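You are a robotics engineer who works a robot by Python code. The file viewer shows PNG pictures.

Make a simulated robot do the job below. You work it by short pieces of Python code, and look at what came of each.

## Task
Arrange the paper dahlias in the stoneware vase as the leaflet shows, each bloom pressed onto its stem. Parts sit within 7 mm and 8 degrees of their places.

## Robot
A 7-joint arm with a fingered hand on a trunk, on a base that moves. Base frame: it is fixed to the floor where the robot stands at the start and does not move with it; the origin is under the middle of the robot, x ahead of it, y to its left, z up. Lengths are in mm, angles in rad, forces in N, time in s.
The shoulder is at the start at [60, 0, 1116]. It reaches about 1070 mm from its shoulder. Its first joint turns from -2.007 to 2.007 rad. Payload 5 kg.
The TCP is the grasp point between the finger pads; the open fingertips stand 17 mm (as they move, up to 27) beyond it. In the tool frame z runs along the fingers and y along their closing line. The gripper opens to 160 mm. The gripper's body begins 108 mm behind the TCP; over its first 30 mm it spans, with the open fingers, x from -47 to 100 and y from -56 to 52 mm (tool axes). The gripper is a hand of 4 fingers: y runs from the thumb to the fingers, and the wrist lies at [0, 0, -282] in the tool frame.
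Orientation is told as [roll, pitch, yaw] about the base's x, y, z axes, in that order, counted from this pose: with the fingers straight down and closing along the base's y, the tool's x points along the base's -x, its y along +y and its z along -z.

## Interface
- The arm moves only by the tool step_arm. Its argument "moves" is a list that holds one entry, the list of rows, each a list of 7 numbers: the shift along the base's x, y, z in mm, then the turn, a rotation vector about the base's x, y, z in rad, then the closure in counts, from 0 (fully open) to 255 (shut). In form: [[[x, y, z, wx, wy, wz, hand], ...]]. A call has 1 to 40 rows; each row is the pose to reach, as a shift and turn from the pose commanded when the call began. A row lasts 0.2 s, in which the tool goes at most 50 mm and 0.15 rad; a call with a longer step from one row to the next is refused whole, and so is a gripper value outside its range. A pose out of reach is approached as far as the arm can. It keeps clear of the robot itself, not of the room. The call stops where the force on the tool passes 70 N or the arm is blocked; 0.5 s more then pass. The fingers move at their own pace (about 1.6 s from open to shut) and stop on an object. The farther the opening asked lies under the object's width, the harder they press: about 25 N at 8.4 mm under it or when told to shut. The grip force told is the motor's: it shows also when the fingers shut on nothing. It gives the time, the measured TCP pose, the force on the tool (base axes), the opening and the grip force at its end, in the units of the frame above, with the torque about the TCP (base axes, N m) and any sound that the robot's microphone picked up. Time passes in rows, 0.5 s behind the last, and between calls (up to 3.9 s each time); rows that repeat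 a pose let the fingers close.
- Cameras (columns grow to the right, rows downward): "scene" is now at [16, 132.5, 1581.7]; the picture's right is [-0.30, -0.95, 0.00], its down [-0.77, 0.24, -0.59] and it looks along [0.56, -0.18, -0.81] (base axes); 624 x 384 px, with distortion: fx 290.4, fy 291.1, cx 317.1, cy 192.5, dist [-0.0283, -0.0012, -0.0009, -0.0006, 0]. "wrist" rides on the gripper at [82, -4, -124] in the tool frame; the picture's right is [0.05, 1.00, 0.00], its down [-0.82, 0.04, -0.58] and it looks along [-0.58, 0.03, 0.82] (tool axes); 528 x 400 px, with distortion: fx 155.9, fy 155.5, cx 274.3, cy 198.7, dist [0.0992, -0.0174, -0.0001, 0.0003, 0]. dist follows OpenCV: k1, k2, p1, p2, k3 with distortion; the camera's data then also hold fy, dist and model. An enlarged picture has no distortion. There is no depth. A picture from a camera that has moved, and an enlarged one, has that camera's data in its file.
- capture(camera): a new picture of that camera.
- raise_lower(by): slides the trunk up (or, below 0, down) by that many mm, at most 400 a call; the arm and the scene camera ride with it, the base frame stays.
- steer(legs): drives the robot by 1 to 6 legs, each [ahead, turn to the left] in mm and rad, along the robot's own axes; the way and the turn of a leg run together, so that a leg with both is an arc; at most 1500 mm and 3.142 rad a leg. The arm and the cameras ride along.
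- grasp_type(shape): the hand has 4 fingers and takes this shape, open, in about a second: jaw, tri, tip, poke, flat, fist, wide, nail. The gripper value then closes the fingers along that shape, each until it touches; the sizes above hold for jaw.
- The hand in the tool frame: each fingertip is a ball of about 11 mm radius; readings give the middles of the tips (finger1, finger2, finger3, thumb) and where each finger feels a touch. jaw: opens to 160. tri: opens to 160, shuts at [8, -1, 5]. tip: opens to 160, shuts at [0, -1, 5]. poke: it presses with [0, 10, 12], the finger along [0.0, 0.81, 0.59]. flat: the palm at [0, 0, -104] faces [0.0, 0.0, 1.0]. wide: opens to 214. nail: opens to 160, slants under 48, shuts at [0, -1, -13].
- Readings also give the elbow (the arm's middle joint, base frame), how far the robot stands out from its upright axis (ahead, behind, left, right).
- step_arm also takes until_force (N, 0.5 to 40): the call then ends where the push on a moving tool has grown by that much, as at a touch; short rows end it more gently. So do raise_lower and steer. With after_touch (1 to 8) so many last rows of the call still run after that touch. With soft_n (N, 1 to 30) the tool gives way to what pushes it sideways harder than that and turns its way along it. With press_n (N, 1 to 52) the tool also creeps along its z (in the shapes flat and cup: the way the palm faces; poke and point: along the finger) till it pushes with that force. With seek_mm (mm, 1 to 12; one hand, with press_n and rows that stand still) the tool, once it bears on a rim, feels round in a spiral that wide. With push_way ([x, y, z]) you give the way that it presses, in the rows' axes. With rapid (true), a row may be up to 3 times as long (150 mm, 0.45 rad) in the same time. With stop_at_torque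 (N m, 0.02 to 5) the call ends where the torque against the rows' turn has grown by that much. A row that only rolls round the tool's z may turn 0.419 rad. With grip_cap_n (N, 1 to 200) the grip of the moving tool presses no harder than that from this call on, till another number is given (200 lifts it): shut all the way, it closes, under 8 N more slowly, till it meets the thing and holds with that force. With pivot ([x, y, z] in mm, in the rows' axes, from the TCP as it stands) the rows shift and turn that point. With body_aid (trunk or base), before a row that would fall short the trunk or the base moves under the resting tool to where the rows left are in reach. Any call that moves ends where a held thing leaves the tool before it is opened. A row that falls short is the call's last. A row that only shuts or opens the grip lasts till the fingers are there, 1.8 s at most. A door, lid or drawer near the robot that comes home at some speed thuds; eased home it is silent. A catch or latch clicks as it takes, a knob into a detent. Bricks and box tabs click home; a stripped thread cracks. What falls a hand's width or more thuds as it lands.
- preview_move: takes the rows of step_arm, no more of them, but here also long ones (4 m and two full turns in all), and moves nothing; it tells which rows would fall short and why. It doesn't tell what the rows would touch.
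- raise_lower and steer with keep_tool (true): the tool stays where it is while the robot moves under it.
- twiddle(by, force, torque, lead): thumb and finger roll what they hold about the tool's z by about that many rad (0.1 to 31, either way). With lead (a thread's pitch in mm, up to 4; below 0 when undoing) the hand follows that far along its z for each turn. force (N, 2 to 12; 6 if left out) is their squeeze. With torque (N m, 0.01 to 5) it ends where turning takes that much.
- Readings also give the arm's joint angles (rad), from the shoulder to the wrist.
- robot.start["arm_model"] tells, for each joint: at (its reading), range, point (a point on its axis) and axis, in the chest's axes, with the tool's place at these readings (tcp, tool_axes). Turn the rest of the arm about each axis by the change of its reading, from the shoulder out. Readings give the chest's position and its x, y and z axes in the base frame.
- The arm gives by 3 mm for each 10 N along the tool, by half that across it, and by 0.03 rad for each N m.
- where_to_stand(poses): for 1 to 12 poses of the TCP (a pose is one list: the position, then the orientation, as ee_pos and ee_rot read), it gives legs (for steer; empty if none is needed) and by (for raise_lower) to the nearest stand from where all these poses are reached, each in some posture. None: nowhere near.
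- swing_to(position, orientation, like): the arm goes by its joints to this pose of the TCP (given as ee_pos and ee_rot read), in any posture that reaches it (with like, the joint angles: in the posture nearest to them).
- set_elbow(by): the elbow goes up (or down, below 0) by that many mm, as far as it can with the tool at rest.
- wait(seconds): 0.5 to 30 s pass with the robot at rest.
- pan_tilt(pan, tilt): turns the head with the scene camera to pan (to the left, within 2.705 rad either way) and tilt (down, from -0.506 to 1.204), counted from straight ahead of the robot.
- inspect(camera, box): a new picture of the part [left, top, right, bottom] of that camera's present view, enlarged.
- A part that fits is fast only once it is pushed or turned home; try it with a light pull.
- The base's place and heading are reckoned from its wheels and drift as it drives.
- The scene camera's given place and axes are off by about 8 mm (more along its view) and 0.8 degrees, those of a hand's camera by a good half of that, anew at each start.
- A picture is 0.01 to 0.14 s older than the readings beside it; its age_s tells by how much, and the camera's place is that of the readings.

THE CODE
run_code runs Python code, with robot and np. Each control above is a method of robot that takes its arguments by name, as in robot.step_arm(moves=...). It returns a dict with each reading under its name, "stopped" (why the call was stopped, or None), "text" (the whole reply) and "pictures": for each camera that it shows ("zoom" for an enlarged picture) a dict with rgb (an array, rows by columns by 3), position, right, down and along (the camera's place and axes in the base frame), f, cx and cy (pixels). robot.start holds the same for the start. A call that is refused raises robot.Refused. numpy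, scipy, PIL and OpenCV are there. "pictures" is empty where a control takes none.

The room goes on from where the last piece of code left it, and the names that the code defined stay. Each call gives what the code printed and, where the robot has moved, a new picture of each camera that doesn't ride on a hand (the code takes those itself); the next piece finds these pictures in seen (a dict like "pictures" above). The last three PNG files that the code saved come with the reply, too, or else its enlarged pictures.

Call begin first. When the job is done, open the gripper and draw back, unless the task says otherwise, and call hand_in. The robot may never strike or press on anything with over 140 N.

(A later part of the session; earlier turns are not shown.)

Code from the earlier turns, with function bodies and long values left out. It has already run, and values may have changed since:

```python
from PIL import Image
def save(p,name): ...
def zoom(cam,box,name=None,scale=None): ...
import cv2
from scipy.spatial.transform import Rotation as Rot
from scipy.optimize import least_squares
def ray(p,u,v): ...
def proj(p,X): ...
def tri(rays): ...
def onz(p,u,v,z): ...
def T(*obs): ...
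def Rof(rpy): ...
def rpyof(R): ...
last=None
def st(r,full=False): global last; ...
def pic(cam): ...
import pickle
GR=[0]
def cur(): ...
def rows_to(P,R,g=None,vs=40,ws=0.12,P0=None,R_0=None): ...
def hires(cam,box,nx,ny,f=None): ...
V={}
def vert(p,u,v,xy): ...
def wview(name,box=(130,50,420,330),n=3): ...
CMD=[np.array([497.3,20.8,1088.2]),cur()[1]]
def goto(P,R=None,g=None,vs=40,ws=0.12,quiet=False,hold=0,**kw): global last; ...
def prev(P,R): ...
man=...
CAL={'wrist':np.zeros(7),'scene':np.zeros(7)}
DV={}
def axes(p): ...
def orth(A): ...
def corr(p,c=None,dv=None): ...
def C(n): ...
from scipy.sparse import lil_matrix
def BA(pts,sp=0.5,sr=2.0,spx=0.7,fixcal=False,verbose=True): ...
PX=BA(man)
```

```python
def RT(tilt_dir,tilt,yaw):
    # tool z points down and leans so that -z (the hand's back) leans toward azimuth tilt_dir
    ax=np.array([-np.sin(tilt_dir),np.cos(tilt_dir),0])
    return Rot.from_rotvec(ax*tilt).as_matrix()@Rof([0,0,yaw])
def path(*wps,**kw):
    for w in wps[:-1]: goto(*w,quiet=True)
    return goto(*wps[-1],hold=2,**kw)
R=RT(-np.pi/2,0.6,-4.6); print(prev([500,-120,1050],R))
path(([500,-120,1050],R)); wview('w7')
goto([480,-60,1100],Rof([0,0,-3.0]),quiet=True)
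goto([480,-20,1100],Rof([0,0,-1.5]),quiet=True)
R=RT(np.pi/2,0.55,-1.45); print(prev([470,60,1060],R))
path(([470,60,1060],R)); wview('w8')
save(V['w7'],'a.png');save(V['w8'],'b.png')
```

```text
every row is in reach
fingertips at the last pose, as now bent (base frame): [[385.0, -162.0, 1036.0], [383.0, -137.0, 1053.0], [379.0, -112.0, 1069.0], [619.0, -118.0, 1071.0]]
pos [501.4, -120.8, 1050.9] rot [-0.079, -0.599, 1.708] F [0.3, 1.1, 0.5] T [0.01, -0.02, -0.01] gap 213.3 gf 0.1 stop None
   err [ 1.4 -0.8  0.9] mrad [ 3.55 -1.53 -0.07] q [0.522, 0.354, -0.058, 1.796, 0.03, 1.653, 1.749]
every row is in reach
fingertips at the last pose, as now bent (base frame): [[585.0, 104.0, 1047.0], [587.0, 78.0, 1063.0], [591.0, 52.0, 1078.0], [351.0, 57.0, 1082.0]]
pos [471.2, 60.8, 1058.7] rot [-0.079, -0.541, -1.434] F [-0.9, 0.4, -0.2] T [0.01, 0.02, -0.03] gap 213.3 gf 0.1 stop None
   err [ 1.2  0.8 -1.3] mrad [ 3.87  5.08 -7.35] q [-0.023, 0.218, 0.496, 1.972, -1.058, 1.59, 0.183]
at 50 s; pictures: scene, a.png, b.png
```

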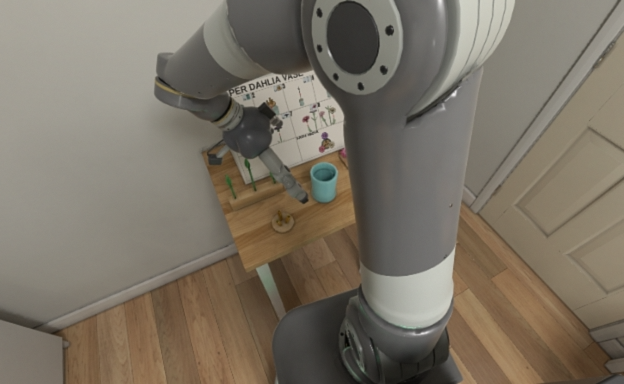

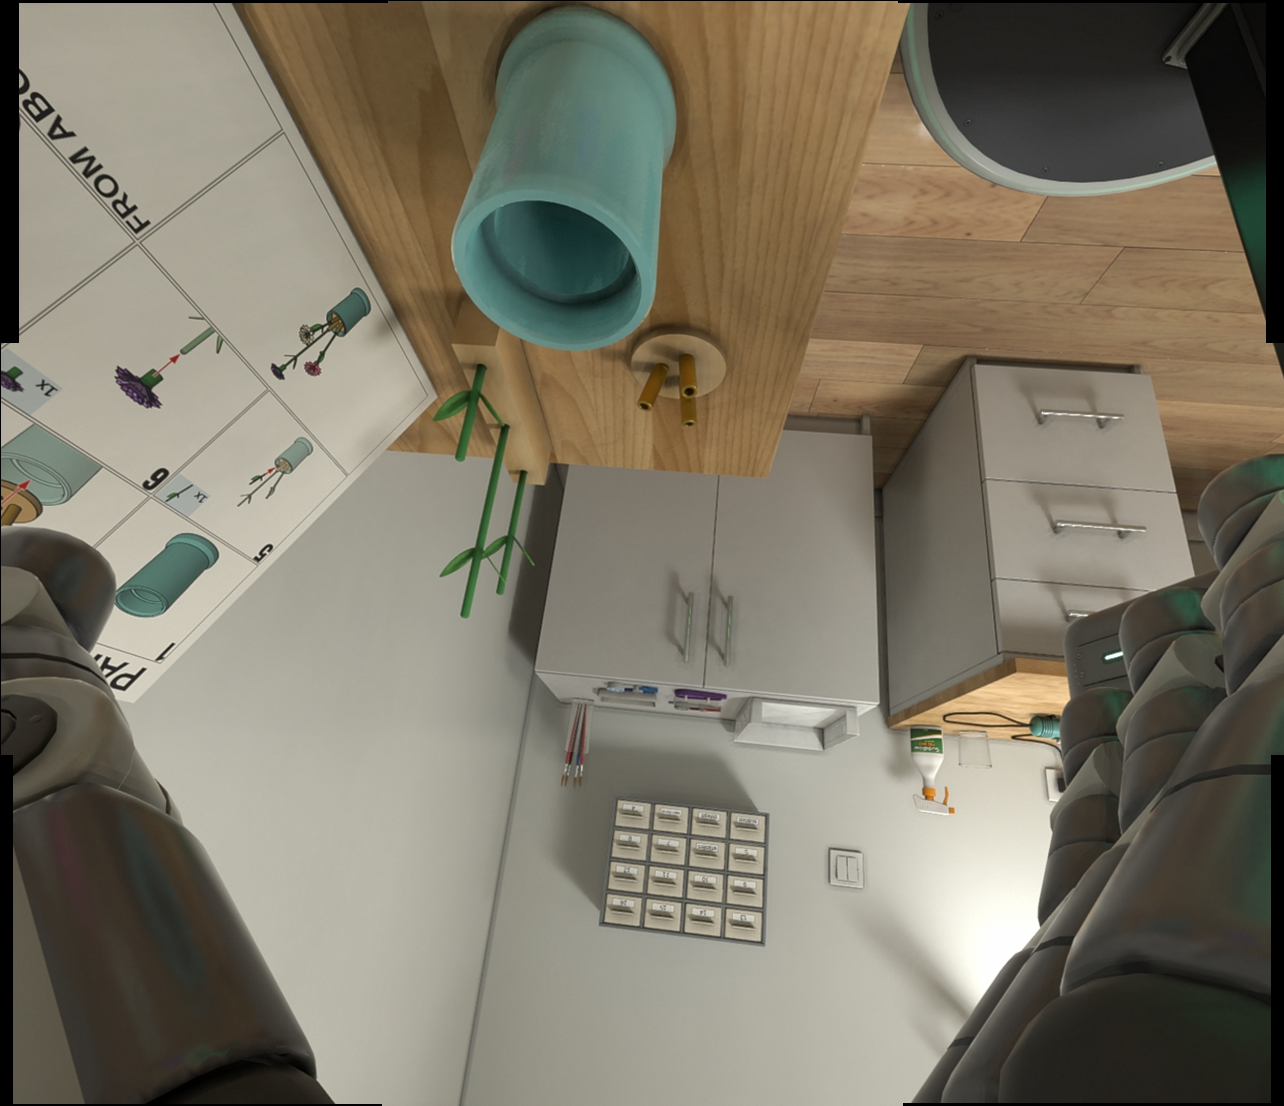

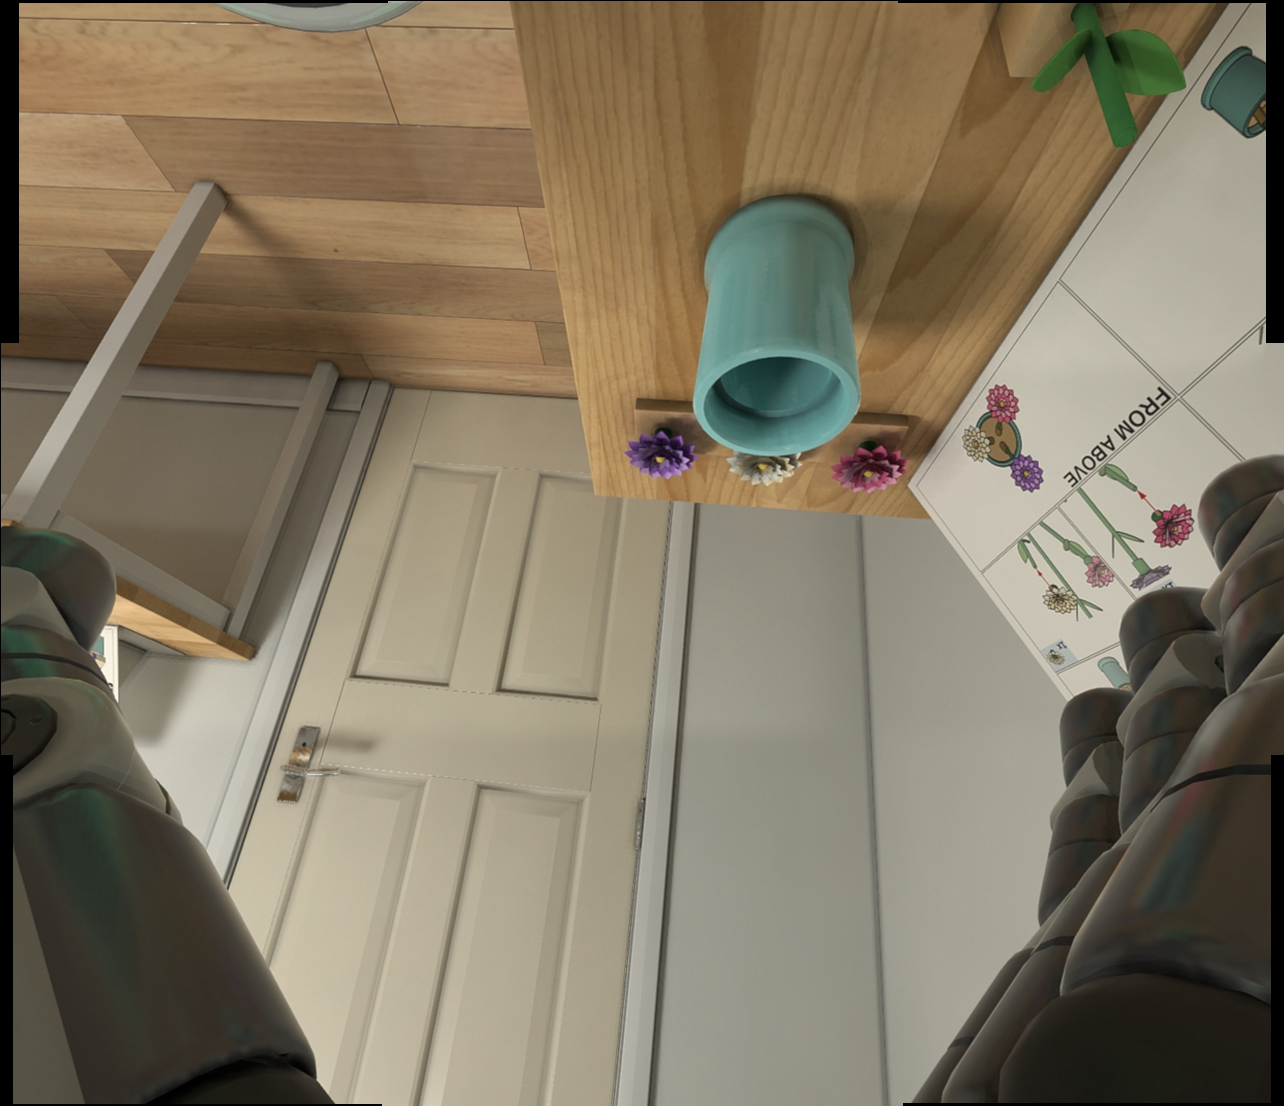

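```python
R=RT(np.pi/2,-0.45,-1.45); print(prev([500,0,1090],R))
path(([500,0,1090],R)); wview('w9',box=(130,100,420,360))
path(([470,-20,1100],Rof([0,0,-0.2])))
R=RT(np.pi,0.45,0.15); print(prev([520,-20,1060],R))
path(([520,-20,1060],R)); wview('w10',box=(130,30,420,310))
man['tL'].update(w7=(645,405));man['tM'].update(w7=(688,422));man['tS'].update(w7=(689,391))
man['lfBL'].update(w7=(438,398));man['lfmid'].update(w7=(284,132),w8=(1059,281));man['tabFL'].update(w7=(768,476))
man['purple'].update(w8=(659,460));man['pink'].update(w8=(869,474));man['white'].update(w8=(763,467));man['lfBR'].update(w8=(908,486));man['tabFR'].update(w8=(594,495))
PX=BA(man)
for k,v in PX.items():print(k,v)
def plane3(a,b,c):
    u=(b-a)/np.linalg.norm(b-a);n=np.cross(u,c-a);n/=np.linalg.norm(n);return a,u,np.cross(n,u)
def ortho(q,pl,ur,vr,s=0.5):
    o,u,v=pl;us=np.arange(ur[0],ur[1],s);vs=np.arange(vr[0],vr[1],s)
    U,W=np.meshgrid(us,vs);X=o+U.ravel()[:,None]*u+W.ravel()[:,None]*v
    uv=proj(q,X);bad=((X-q['position'])@q['along'])<10;uv[bad]=-99
    uv=uv.reshape(*U.shape,2).astype(np.float32)
    return cv2.remap(q['rgb'],uv[...,0],uv[...,1],cv2.INTER_CUBIC)
PLt=plane3(np.array([*PX['tabFL'][:2],810.]),np.array([*PX['tabFR'][:2],810.]),np.array([800,0,810.]))
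PLl=plane3(PX['lfBL'],PX['lfBR'],PX['lfTR'])
print(PLt,PLl)
ims=[ortho(C(n),PLt,(0,576),(0,330),1)[::-1] for n in ['s0','w1','w2','w3','w4','w9']]
Image.fromarray(np.vstack([np.hstack(ims[i:i+2]) for i in (0,2,4)])).save('c.png')
save(V['w9'],'a.png');save(V['w10'],'b.png')
```

```text
every row is in reach
fingertips at the last pose, as now bent (base frame): [[615.0, 35.0, 1120.0], [617.0, 8.0, 1107.0], [621.0, -19.0, 1093.0], [381.0, -20.0, 1099.0]]
pos [499.9, -0.3, 1090.2] rot [0.059, 0.443, -1.436] F [-0.6, -0.6, 0.8] T [0.0, 0.03, -0.02] gap 213.3 gf 0.1 stop None
   err [-0.1 -0.3  0.2] mrad [-3.35 -1.23  0.43] q [0.497, 0.138, 0.248, 1.923, 0.002, 1.464, -0.969]
pos [471.3, -19.8, 1100.1] rot [-0.005, 0.0, -0.201] F [0.1, -0.1, 0.8] T [0.01, 0.01, 0.0] gap 213.3 gf 0.0 stop None
   err [1.3 0.2 0.1] mrad [-4.9  1.  -1. ] q [0.405, -0.012, 0.356, 1.993, -0.387, 1.37, -1.806]
every row is in reach
fingertips at the last pose, as now bent (base frame): [[472.0, 93.0, 1050.0], [499.0, 97.0, 1063.0], [526.0, 101.0, 1075.0], [529.0, -139.0, 1083.0]]
pos [521.0, -21.2, 1058.9] rot [-0.071, -0.444, 0.165] F [0.0, -0.3, -0.3] T [-0.01, -0.01, 0.01] gap 213.3 gf 0.0 stop None
   err [ 1.  -1.2 -1.1] mrad [ 0.85  0.73 -0.84] q [0.365, -0.126, 0.284, 2.295, -0.021, 0.604, -2.047]
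wrist [ 2.76 -1.63  4.55  4.33 -5.98 -8.1   3.97] scene [ 3.18 13.91  4.72  1.46 -5.71 -0.14  2.79]
sd [0.55 0.98 1.37 1.59 1.74 1.92 2.43 2.88 3.05 4.36 3.25 3.17 2.29 4.31]
s0 [-0.03 -0.   -0.05  0.01 -0.01  0.01] 10 med px 0.37
w0 [ 0.05  0.07  0.28  0.51 -0.62  0.8 ] 9 med px 0.76
w1 [-0.06 -0.21 -0.25 -1.07  1.45  0.68] 12 med px 0.41
w2 [ 0.4   0.25 -0.16  0.19 -1.14 -0.33] 10 med px 0.79
w3 [-0.25  0.13  0.11 -0.23 -0.25  1.97] 5 med px 0.52
w4 [-0.07  0.25  0.32  1.14  0.42 -0.14] 10 med px 0.65
w5 [-0.08  0.07 -0.3  -0.63  0.73 -1.78] 8 med px 0.56
w6 [ 0.04 -0.18 -0.03 -0.96 -0.28 -0.38] 6 med px 0.42
w7 [ 0.04 -0.09  0.46  1.8   0.11 -0.23] 6 med px 0.50
w8 [-0.05 -0.28 -0.38  1.14 -0.07 -0.49] 6 med px 0.61
purple [ 501.51 -207.16  839.83]
white [ 578.7  -194.6   839.39]
pink [ 656.04 -182.01  839.03]
tL [488.94 103.29 842.52]
tM [455.86 114.93 841.86]
tS [462.59  80.27 842.56]
lfBR [ 715.73 -230.14  808.5 ]
lfBL [647.53 182.59 810.14]
lfTR [ 870.4  -207.87 1064.52]
lfmid [685.7  -22.85 814.64]
tabFL [361.18 233.12 801.41]
tabFR [ 457.42 -335.18  802.63]
(array([361.18, 233.12, 810.  ]), array([ 0.17, -0.99,  0.  ]), array([ 0.99,  0.17, -0.  ])) (array([647.53, 182.59, 810.14]), array([ 0.16, -0.99, -0.  ]), array([0.51, 0.08, 0.85]))
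at 57 s; pictures: scene, c.png, a.png, b.png
```

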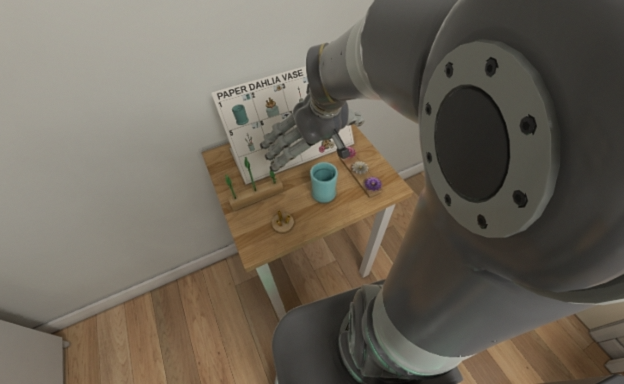

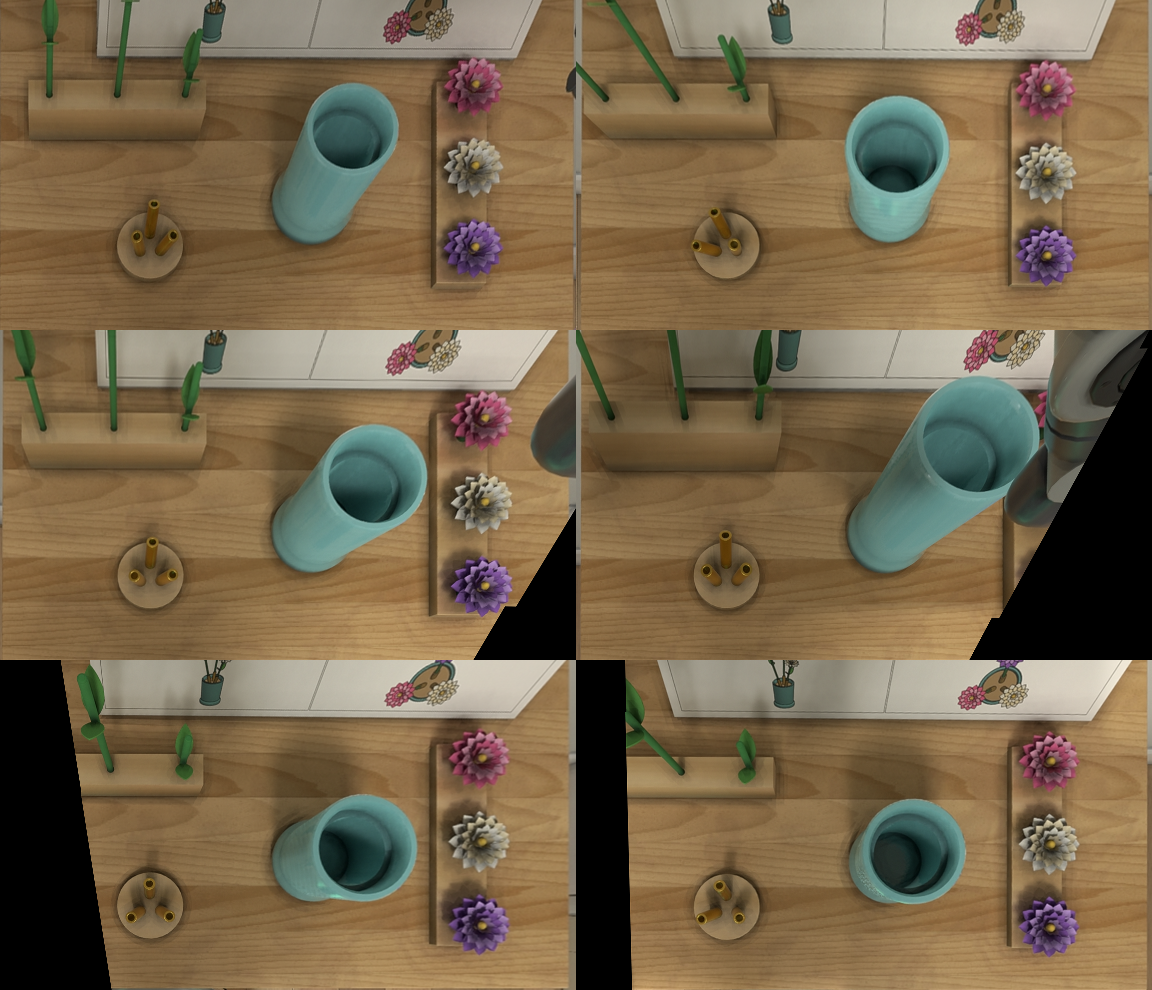

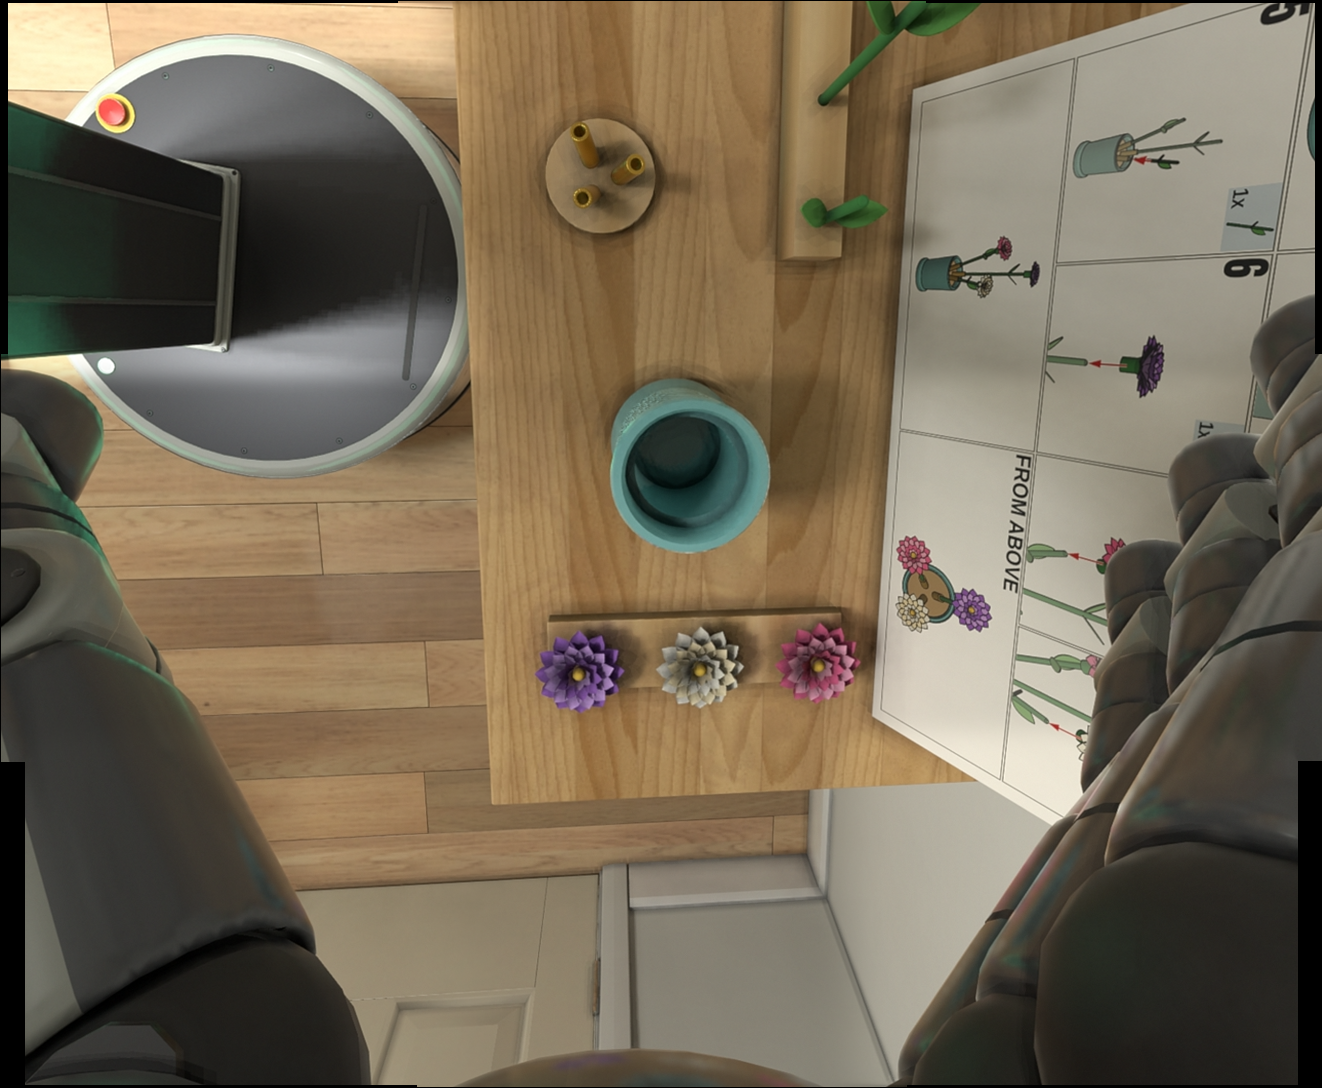

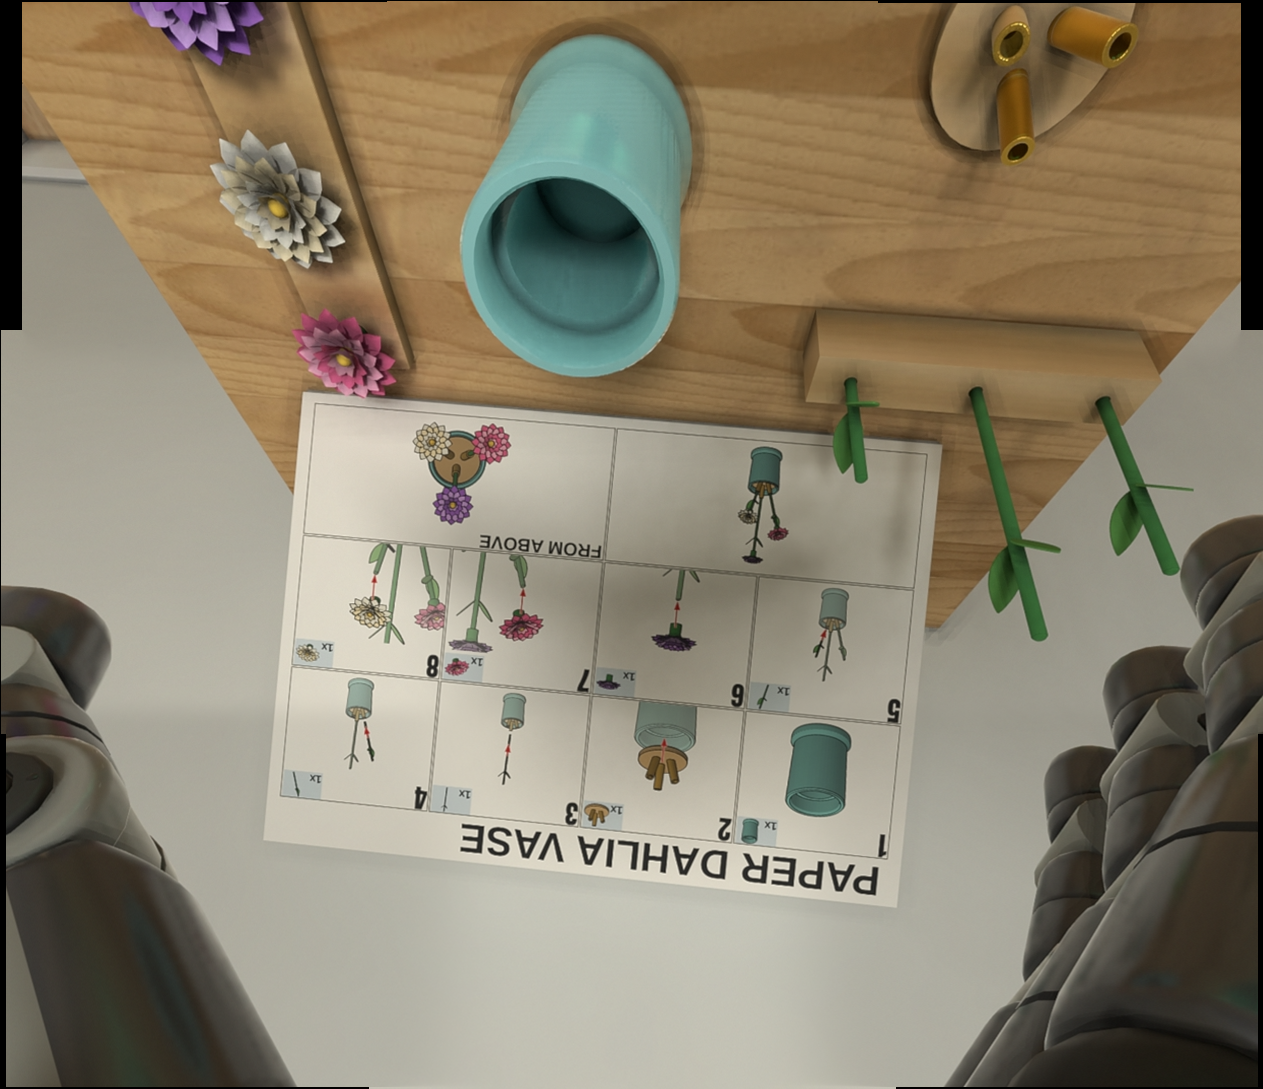

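```python
def gray(im,s1=0.8,s2=6):
    g=cv2.cvtColor(im,cv2.COLOR_RGB2GRAY).astype(np.float32);g=np.log(g+10)
    return cv2.GaussianBlur(g,(0,0),s1)-cv2.GaussianBlur(g,(0,0),s2)
def ncc(ref,im,x,y,h,sr):
    H,W=ref.shape
    if x-h-sr<0 or y-h-sr<0 or x+h+sr>=W or y+h+sr>=H:return None
    t=ref[y-h:y+h+1,x-h:x+h+1];a=im[y-h-sr:y+h+sr+1,x-h-sr:x+h+sr+1]
    m=cv2.matchTemplate(a,t,cv2.TM_CCOEFF_NORMED);j,i=np.unravel_index(m.argmax(),m.shape)
    if min(i,j)==0 or max(i,j)==2*sr:return None
    gx=(m[j,i+1]-m[j,i-1])/2;gy=(m[j+1,i]-m[j-1,i])/2
    Hs=np.array([[m[j,i+1]+m[j,i-1]-2*m[j,i],(m[j+1,i+1]+m[j-1,i-1]-m[j+1,i-1]-m[j-1,i+1])/4],[0,m[j+1,i]+m[j-1,i]-2*m[j,i]]]);Hs[1,0]=Hs[0,1]
    ev=np.linalg.eigvalsh(-Hs)
    if ev[0]<0.006:return None
    d=-np.linalg.solve(Hs,[gx,gy])
    if np.abs(d).max()>1.2:return None
    return x+i-sr+d[0],y+j-sr+d[1],m[j,i]
def automatch(pl,ur,vr,refs,views,tag,s=0.5,h=22,sr=9,thr=0.8,N=70):
    O={n:gray(ortho(C(n),pl,ur,vr,s)) for n in set(views)|set(refs)};out={}
    for rf in refs:
        cs=cv2.goodFeaturesToTrack(O[rf],N,0.003,36,blockSize=15)
        for k,(x,y) in enumerate(cs[:,0].astype(int)):
            ob={}
            for n in views:
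                m=(x,y,1) if n==rf else ncc(O[rf],O[n],x,y,h,sr)
                if m and m[2]>thr:
                    X=pl[0]+pl[1]*(ur[0]+m[0]*s)+pl[2]*(vr[0]+m[1]*s);ob[n]=tuple(proj(C(n),X)[0])
            if len(ob)>=4 and rf in ob: out[f'{tag}{rf}_{k}']=ob
    return out
PLt=(np.array([361.2,233.1,802.]),PLt[1],PLt[2])
allv=list(V)
A1=automatch(PLl,(0,420),(0,300),['w10'],allv,'L',N=90)
A2=automatch(PLt,(0,576),(0,290),['w9','w2'],allv,'T',thr=0.72,h=30,N=250)
print(len(A1),len(A2))
pts={**man,**A1,**A2}
PX=BA(pts,spx=0.4)
# drop outliers and refit
for k in list(pts):
    if k in man: continue
    pts[k]={v:uv for v,uv in pts[k].items() if np.linalg.norm(proj(C(v),PX[k])[0]-uv)<1.2}
    if len(pts[k])<3: del pts[k]
PX=BA(pts,spx=0.4)
for k in man:print(k,PX[k])
Z=np.array([PX[k] for k in pts if k[0]=='T']);print('table',np.linalg.lstsq(np.c_[Z[:,0]-550,Z[:,1],np.ones(len(Z))],Z[:,2],rcond=None)[0]*[1000,1000,1],np.median(Z[:,2]))
```

```text
72 22
wrist [ 2.9  -2.91  6.61  2.9  -6.17 -7.47  0.3 ] scene [ 4.42 14.26  2.55  0.96 -7.07  2.24  8.31]
sd [0.3  0.46 0.61 0.8  1.14 1.29 0.68 1.25 1.37 3.14 1.51 1.48 1.48 3.31]
s0 [-0.04 -0.   -0.04  0.02 -0.01  0.01] 94 med px 0.10
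w0 [ 0.31  0.41  0.   -0.53  0.72  1.26] 67 med px 0.07
w1 [ 0.08 -0.2  -0.17 -1.49  2.33  1.05] 99 med px 0.11
w10 [ 0.34 -0.97  0.17  0.34 -0.82 -0.3 ] 81 med px 0.09
w2 [ 0.49  0.6  -0.39 -0.46 -1.07  0.03] 82 med px 0.07
w3 [-0.38  0.14  0.29  0.52 -1.35  0.81] 35 med px 0.16
w4 [-0.42  0.29  0.06  0.75  0.79 -0.57] 59 med px 0.15
w5 [-0.28  0.28 -0.07 -0.99  1.55 -1.6 ] 24 med px 0.32
w6 [-0.14 -0.27 -0.11 -0.79  0.14 -0.76] 23 med px 0.13
w7 [-0.22 -0.33  0.26  1.85 -0.01 -0.33] 26 med px 0.12
w8 [-0.6  -0.13 -0.27  2.06 -1.12 -0.55] 32 med px 0.11
w9 [ 0.88  0.18  0.29  0.25 -1.22  1.15] 49 med px 0.12
wrist [ 2.93 -2.86  6.39  2.96 -6.22 -7.44  0.38] scene [ 5.04 14.16  2.39  0.82 -7.64  2.09  7.84]
sd [0.3  0.46 0.61 0.8  1.14 1.29 0.68 1.25 1.38 3.14 1.52 1.48 1.48 3.32]
s0 [-0.04 -0.01 -0.04  0.02 -0.01  0.01] 92 med px 0.09
w0 [ 0.28  0.33  0.04 -0.61  0.63  1.22] 67 med px 0.06
w1 [ 0.08 -0.2  -0.13 -1.52  2.35  0.97] 99 med px 0.11
w10 [ 0.42 -0.81  0.13  0.12 -1.05 -0.85] 80 med px 0.08
w2 [ 0.52  0.54 -0.29 -0.36 -0.83  0.3 ] 81 med px 0.07
w3 [-0.44  0.08  0.43  0.64 -0.83  1.16] 32 med px 0.14
w4 [-0.42  0.25  0.01  0.68  0.68 -0.49] 57 med px 0.14
w5 [-0.3   0.22 -0.07 -0.82  1.65 -1.39] 24 med px 0.30
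w6 [-0.14 -0.26 -0.12 -0.74  0.15 -0.71] 23 med px 0.13
w7 [-0.22 -0.31  0.28  1.88 -0.08 -0.28] 26 med px 0.12
w8 [-0.57 -0.05 -0.42  1.93 -1.53 -1.05] 32 med px 0.12
w9 [ 0.83  0.23  0.18  0.16 -1.56  1.1 ] 46 med px 0.10
purple [ 501.25 -207.15  838.64]
white [ 578.36 -194.55  838.39]
pink [ 655.53 -181.86  838.26]
tL [488.74 103.31 841.6 ]
tM [455.71 114.93 840.96]
tS [462.35  80.35 841.57]
lfBR [ 715.44 -230.06  807.9 ]
lfBL [647.35 182.44 809.28]
lfTR [ 863.07 -205.95 1066.23]
lfmid [685.18 -23.01 814.09]
tabFL [361.15 233.12 800.89]
tabFR [ 457.07 -335.49  801.72]
table [-22.05  10.1  804.7 ] 803.7186267094457
at 57 s; pictures: none, as the robot has not moved
```

```python
pickle.dump((V,CAL,DV,pts,PX),open('cal.pkl','wb'))
V['lf']=hires('wrist',[190,130,350,240],3,3)
q=C('lf');print(q['f'])
o=ortho(q,PLl,(0,420),(0,300),0.3)[::-1]
Image.fromarray(o).save('a.png')
o=ortho(q,PLl,(280,360),(5,95),0.1)[::-1];o2=ortho(q,PLl,(70,150),(5,95),0.1)[::-1]
Image.fromarray(np.hstack([o2,o])).save('b.png')
```

```text
1411.037651679423
at 57 s; pictures: a.png, b.png
```

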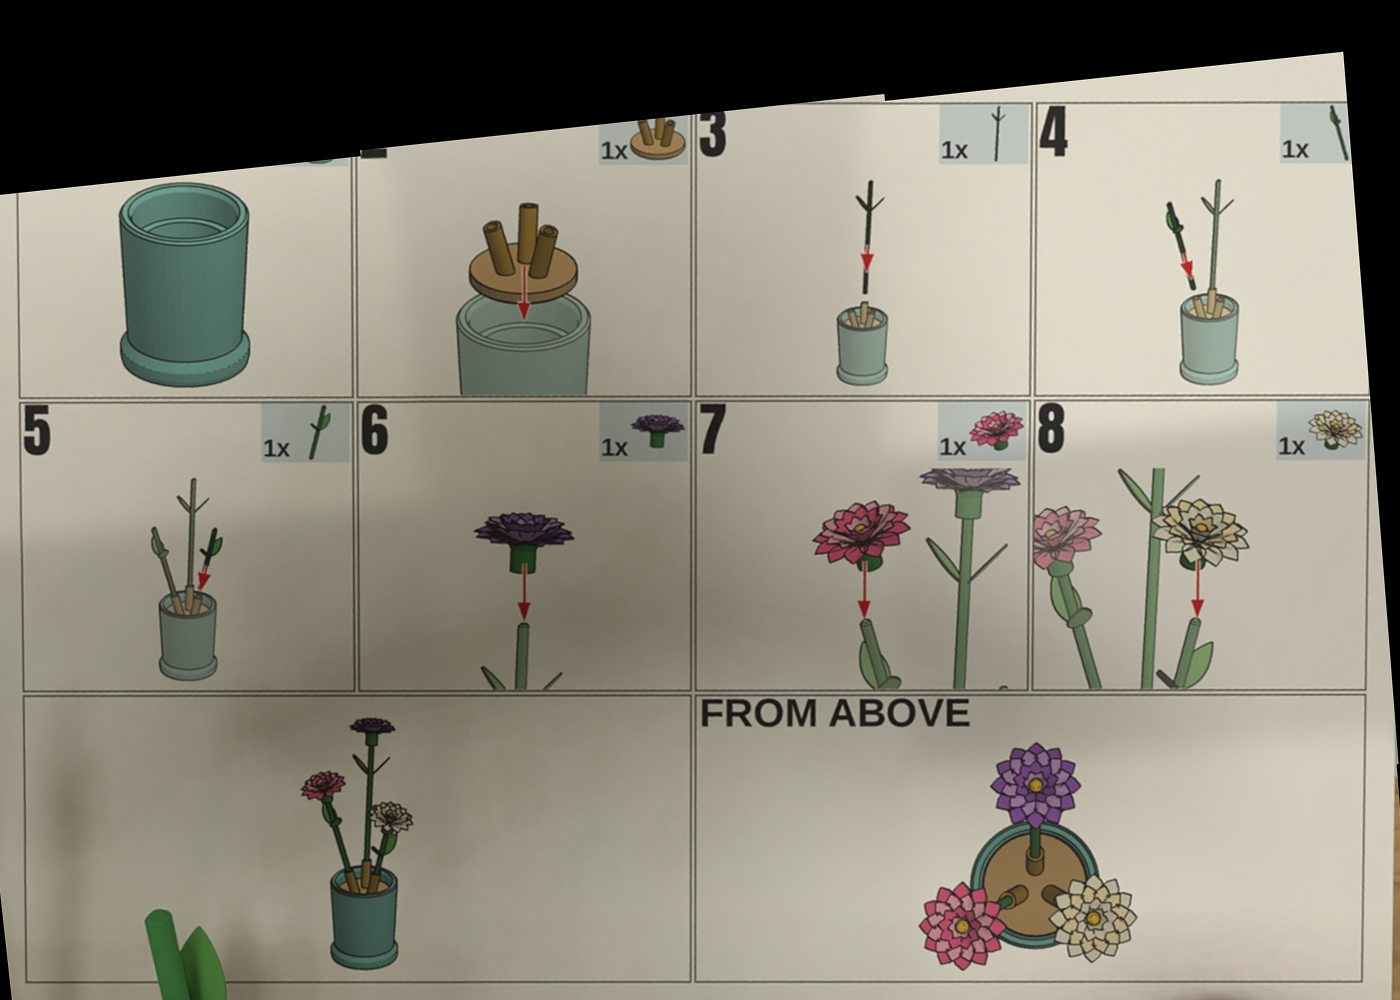

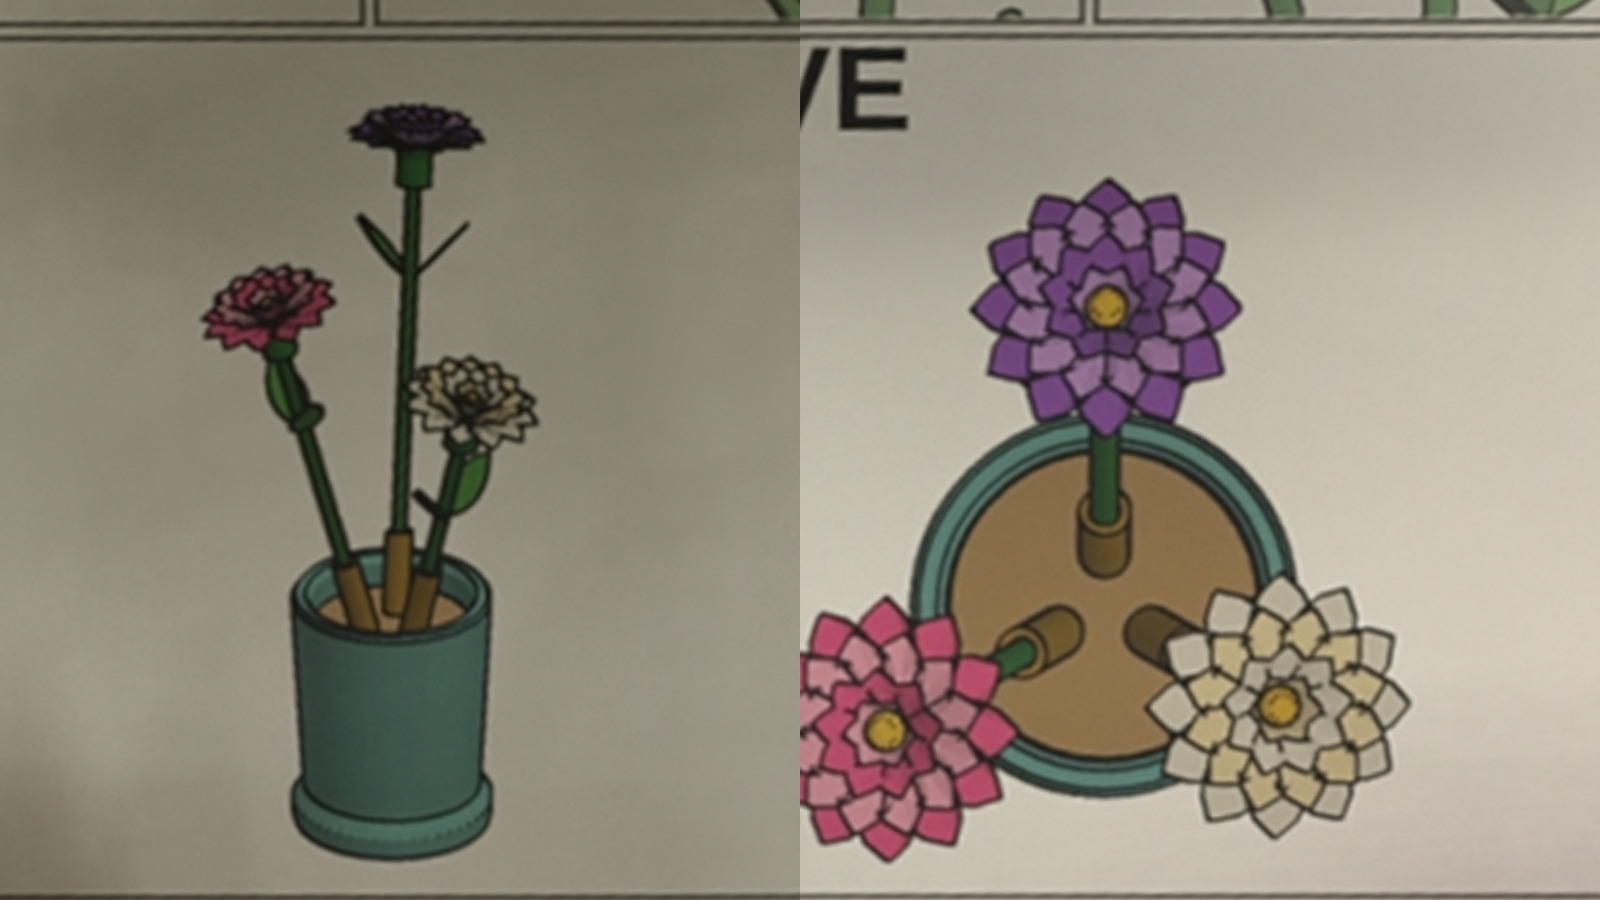

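```python
def TT(**ob):
    X,e=tri([ray(C(k),*uv) for k,uv in ob.items()]);return X,np.round(e,1)
ST={}
for n,ob in dict(
 Stop=dict(w10=(861,478),w7=(460,457),w6=(350,535),w3=(571,814),s0=(421,551)),
 Shole=dict(w10=(850,382),w7=(481,367),w3=(584,701),s0=(432,616),w6=(392,483)),
 Sback=dict(w10=(843,474),w7=(433,420),w6=(330,507),w8=(1185,86),w9=(888,211)),
 Sfront=dict(w10=(879,405),w6=(404,522),w8=(1034,90),w5=(446,78)),
 Ltop=dict(w10=(1039,634),w7=(465,613),w6=(297,722),w3=(736,1026),s0=(297,499)),
 Lhole=dict(w10=(975,392),w3=(706,705),s0=(342,651),w6=(394,565),w9=(823,101),w4=(918,91)),
 Lback=dict(w10=(1004,613),w7=(440,577),w6=(276,682)),
 Lfront=dict(w10=(1061,551),w7=(507,586),w4=(1020,30)),
 Mtop=dict(w10=(1172,569),w7=(500,591),w6=(340,743),w3=(889,914),s0=(207,582)),
 Mhole=dict(w10=(1103,401),w3=(827,709),s0=(249,687),w1=(1024,538)),
 Mback=dict(w10=(1120,555),w6=(321,703),w3=(860,882)),
 Mfront=dict(w10=(1194,490),w7=(535,566),w6=(389,719))).items():
    ST[n],e=TT(**ob);print(n,ST[n],e)
def crop(q,X,half_mm,size=420):
    # a virtual pinhole view aimed at X, upright
    o=np.array(q['position']);a=X-o;d=np.linalg.norm(a);a=a/d
    r=np.cross(a,[0,0,1.]) if abs(a[2])<0.995 else np.array(q['right']);r=r-a*(r@a);r/=np.linalg.norm(r);dn=np.cross(a,r)
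    f=size/2*d/half_mm;c=(size-1)/2
    U,W=np.meshgrid(np.arange(size),np.arange(size))
    D=((U.ravel()-c)/f)[:,None]*r+((W.ravel()-c)/f)[:,None]*dn+a
    uv=proj(q,o+D*d).reshape(size,size,2).astype(np.float32)
    return dict(rgb=cv2.remap(q['rgb'],uv[...,0],uv[...,1],cv2.INTER_CUBIC),position=o,right=r,down=dn,along=a,f=f,cx=c,cy=c)
def sheet(ims,name,nc=3):
    ims=[i['rgb'] if isinstance(i,dict) else i for i in ims]
    while len(ims)%nc: ims=ims+[np.zeros_like(ims[0])]
    Image.fromarray(np.vstack([np.hstack(ims[i:i+nc]) for i in range(0,len(ims),nc)])).save(name)
IC=[crop(C(n),np.array([469,99,822.]),42) for n in ['s0','w2','w3','w4','w5','w7']]
sheet(IC,'a.png')
```

```text
Stop [596.94  91.14 909.94] [0.6 0.2 0.2 0.6 1.1]
Shole [596.91  91.73 841.87] [0.2 0.6 0.2 0.3 0.6]
Sback [619.53  95.54 884.3 ] [0.6 0.2 1.3 0.5 1. ]
Sfront [574.82  88.27 886.97] [2.1 0.7 0.6 1.1]
Ltop [586.76 155.85 989.32] [0.3 0.7 0.2 0.8 0.1]
Lhole [586.33 155.77 841.81] [0.2 0.2 0.5 0.9 0.8 0.2]
Lback [609.28 162.58 963.56] [0.6 0.4 0.8]
Lfront [565.64 156.27 964.79] [2.6 2.5 3.1]
Mtop [575.69 219.8  949.57] [0.4 0.4 0.6 0.7 0.1]
Mhole [575.7  220.21 841.66] [0.1 0.3 0.4 0.7]
Mback [598.63 224.1  922.93] [1.5 2.8 1.3]
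Mfront [552.85 215.28 925.86] [0.3 0.6 0.9]
at 57 s; pictures: a.png
```

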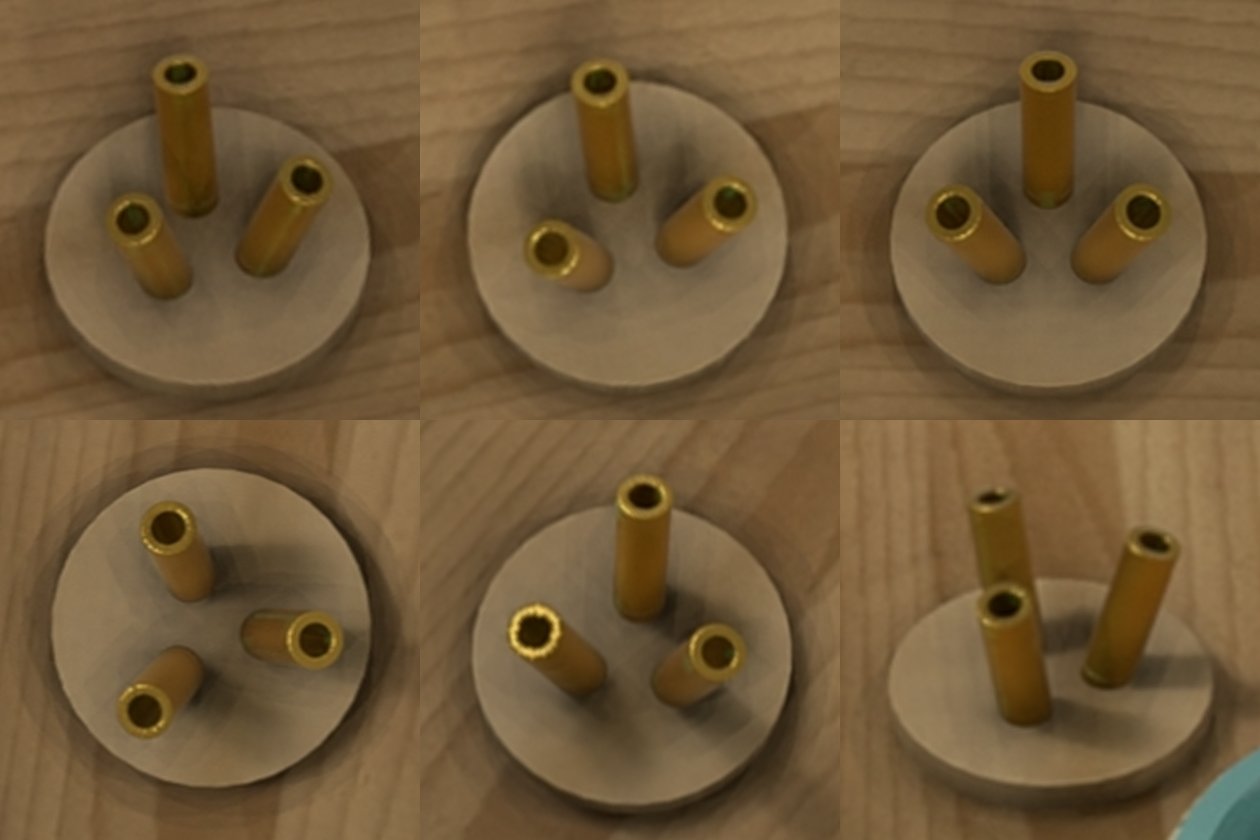

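```python
from scipy.ndimage import map_coordinates
def unit(v): v=np.array(v,float);return v/np.linalg.norm(v)
def circ(c,n,r,N=48,a0=0,a1=2*np.pi):
    n=unit(n);u=unit(np.cross([0,1,0.],n)) if abs(n[1])<0.9 else unit(np.cross([1,0,0.],n));v=np.cross(n,u);t=np.linspace(a0,a1,N)
    return np.array(c)+r*(np.cos(t)[:,None]*u+np.sin(t)[:,None]*v)
def sil(A,B,r,o,N=16):
    A=np.array(A,float);B=np.array(B,float);a=unit(B-A);w=o-A;w=w-a*(w@a);d=np.linalg.norm(w);w=w/d;s=np.cross(a,w);c=r/d
    t=np.linspace(0,1,N)[:,None]
    return [A+(B-A)*t+r*(c*w+sg*np.sqrt(1-c*c)*s) for sg in(1,-1)]
def dirv(az,tilt): return np.array([np.sin(tilt)*np.cos(az),np.sin(tilt)*np.sin(az),np.cos(tilt)])
def feat_lab(im,s=1.0): return cv2.GaussianBlur(cv2.cvtColor(im,cv2.COLOR_RGB2LAB).astype(np.float32)*np.array([.6,1.5,1.5],np.float32),(0,0),s)
def feat_green(im,s=1.0):
    f=im.astype(np.float32)+3;return cv2.GaussianBlur((f[...,1]-f[...,0])/f.sum(2)*300,(0,0),s)[...,None]
def fit_edges(qs,model,x0,srs=(10,6,4,3),feat=feat_lab,prior=None,mingrad=0.8):
    F=[feat(q['rgb']) for q in qs];x=np.array(x0,float)
    for sr in srs:
        M=[]
        for q,f in zip(qs,F):
            P=[];Nn=[]
            for pl in model(x,q):
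                uv=proj(q,pl);t=np.gradient(uv,axis=0);t/=np.linalg.norm(t,axis=1,keepdims=True)+1e-9;P.append(uv);Nn.append(np.c_[-t[:,1],t[:,0]])
            P=np.vstack(P);Nn=np.vstack(Nn);s=np.arange(-sr-1,sr+1.01,0.25)
            S=P[:,None]+Nn[:,None]*s[None,:,None]
            val=np.stack([map_coordinates(f[...,c],[S[...,1],S[...,0]],order=1,mode='nearest') for c in range(f.shape[2])],-1)
            g=np.linalg.norm(val[:,8:]-val[:,:-8],axis=-1)/2;ss=s[4:-4];k=(g*(1-0.3*(ss/sr)**2)).argmax(1)
            H,W=f.shape[:2]
            ok=(g[np.arange(len(k)),k]>mingrad)&(k>0)&(k<len(ss)-1)&(P[:,0]>2)&(P[:,1]>2)&(P[:,0]<W-3)&(P[:,1]<H-3)
            M.append((P+Nn*ss[k][:,None],Nn,ok))
        def res(x):
            o=[(((proj(q,np.vstack(model(x,q)))-E)*Nn).sum(1))[ok] for q,(E,Nn,ok) in zip(qs,M)]
            if prior is not None:o.append(prior(x))
            return np.concatenate(o)
        so=least_squares(res,x,loss='cauchy',f_scale=max(0.8,sr/5),x_scale='jac');x=so.x
    print('fit med px %.2f n %d'%(np.median(np.abs(so.fun)),len(so.fun)))
    return x
def draw(q,pls,col=(255,0,255),dots=True):
    im=np.ascontiguousarray(q['rgb'].copy())
    for pl in pls:
        uv=proj(q,pl)
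        if dots:
            for u,v in uv: 
                if abs(u)<1e4 and abs(v)<1e4: cv2.circle(im,(int(round(u*16)),int(round(v*16))),14,col,-1,cv2.LINE_AA,4)
        else: cv2.polylines(im,[np.round(uv*16).astype(np.int32)],False,col,1,cv2.LINE_AA,4)
    return im
def m_ins(x,q):
    o=q['position'];pl=[circ(x[:3],[0,0,1],x[3],64)]
    for i in range(3):
        top=x[5+5*i:8+5*i];a=dirv(*x[8+5*i:10+5*i]);pl+=sil(top-3*a,top-27*a,x[4],o);pl.append(circ(top,a,x[20],20))
    return pl
x0=[469,99.5,809,33,5.4,*PX['tL'],0.18,0.27,*PX['tM'],2.27,0.3,*PX['tS'],-1.91,0.3,3.2]
IC=[crop(C(n),np.array([469,99,822.]),42) for n in ['s0','w2','w3','w4','w5','w7','w1','w9','w6']]
xi=fit_edges(IC,m_ins,x0,srs=(12,8,5,3,3))
print(xi[:5],xi[20])
for i in range(3):
    top=xi[5+5*i:8+5*i];a=dirv(*xi[8+5*i:10+5*i]);b=top-a*(top[2]-xi[2])/a[2]
    print(top,np.degrees(xi[8+5*i:10+5*i]),'base rel',b-xi[:3],'len',(top[2]-xi[2])/a[2],'top r',np.linalg.norm((top-xi[:3])[:2]),np.degrees(np.arctan2(*(top-xi[:3])[1::-1])))
sheet([draw(q,m_ins(xi,q)) for q in IC[:6]],'a.png')
VC=[crop(C(n),np.array([538,-54,900.]),58) for n in ['s0','w1','w4','w5','w9','w10','w6','w2','w8','w7']]
sheet(VC[:6],'b.png')
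```

```text
fit med px 0.49 n 1958
[468.99  99.49 809.15  32.93   5.31] 3.1348258407210285
[488.94 103.41 841.73] [11.3  14.83] base rel [11.49  2.22  0.  ] len 33.69985843587034 top r 20.32843233673379 11.102363526260751
[455.68 114.76 841.82] [131.33  15.54] base rel [-7.3   8.44  0.  ] len 33.91035368480265 top r 20.2486497841568 131.0800859900806
[462.52  80.35 841.79] [-109.92   15.11] base rel [ -3.47 -10.86   0.  ] len 33.80437014673845 top r 20.212118911636495 -108.67259494123483
at 57 s; pictures: a.png, b.png
```

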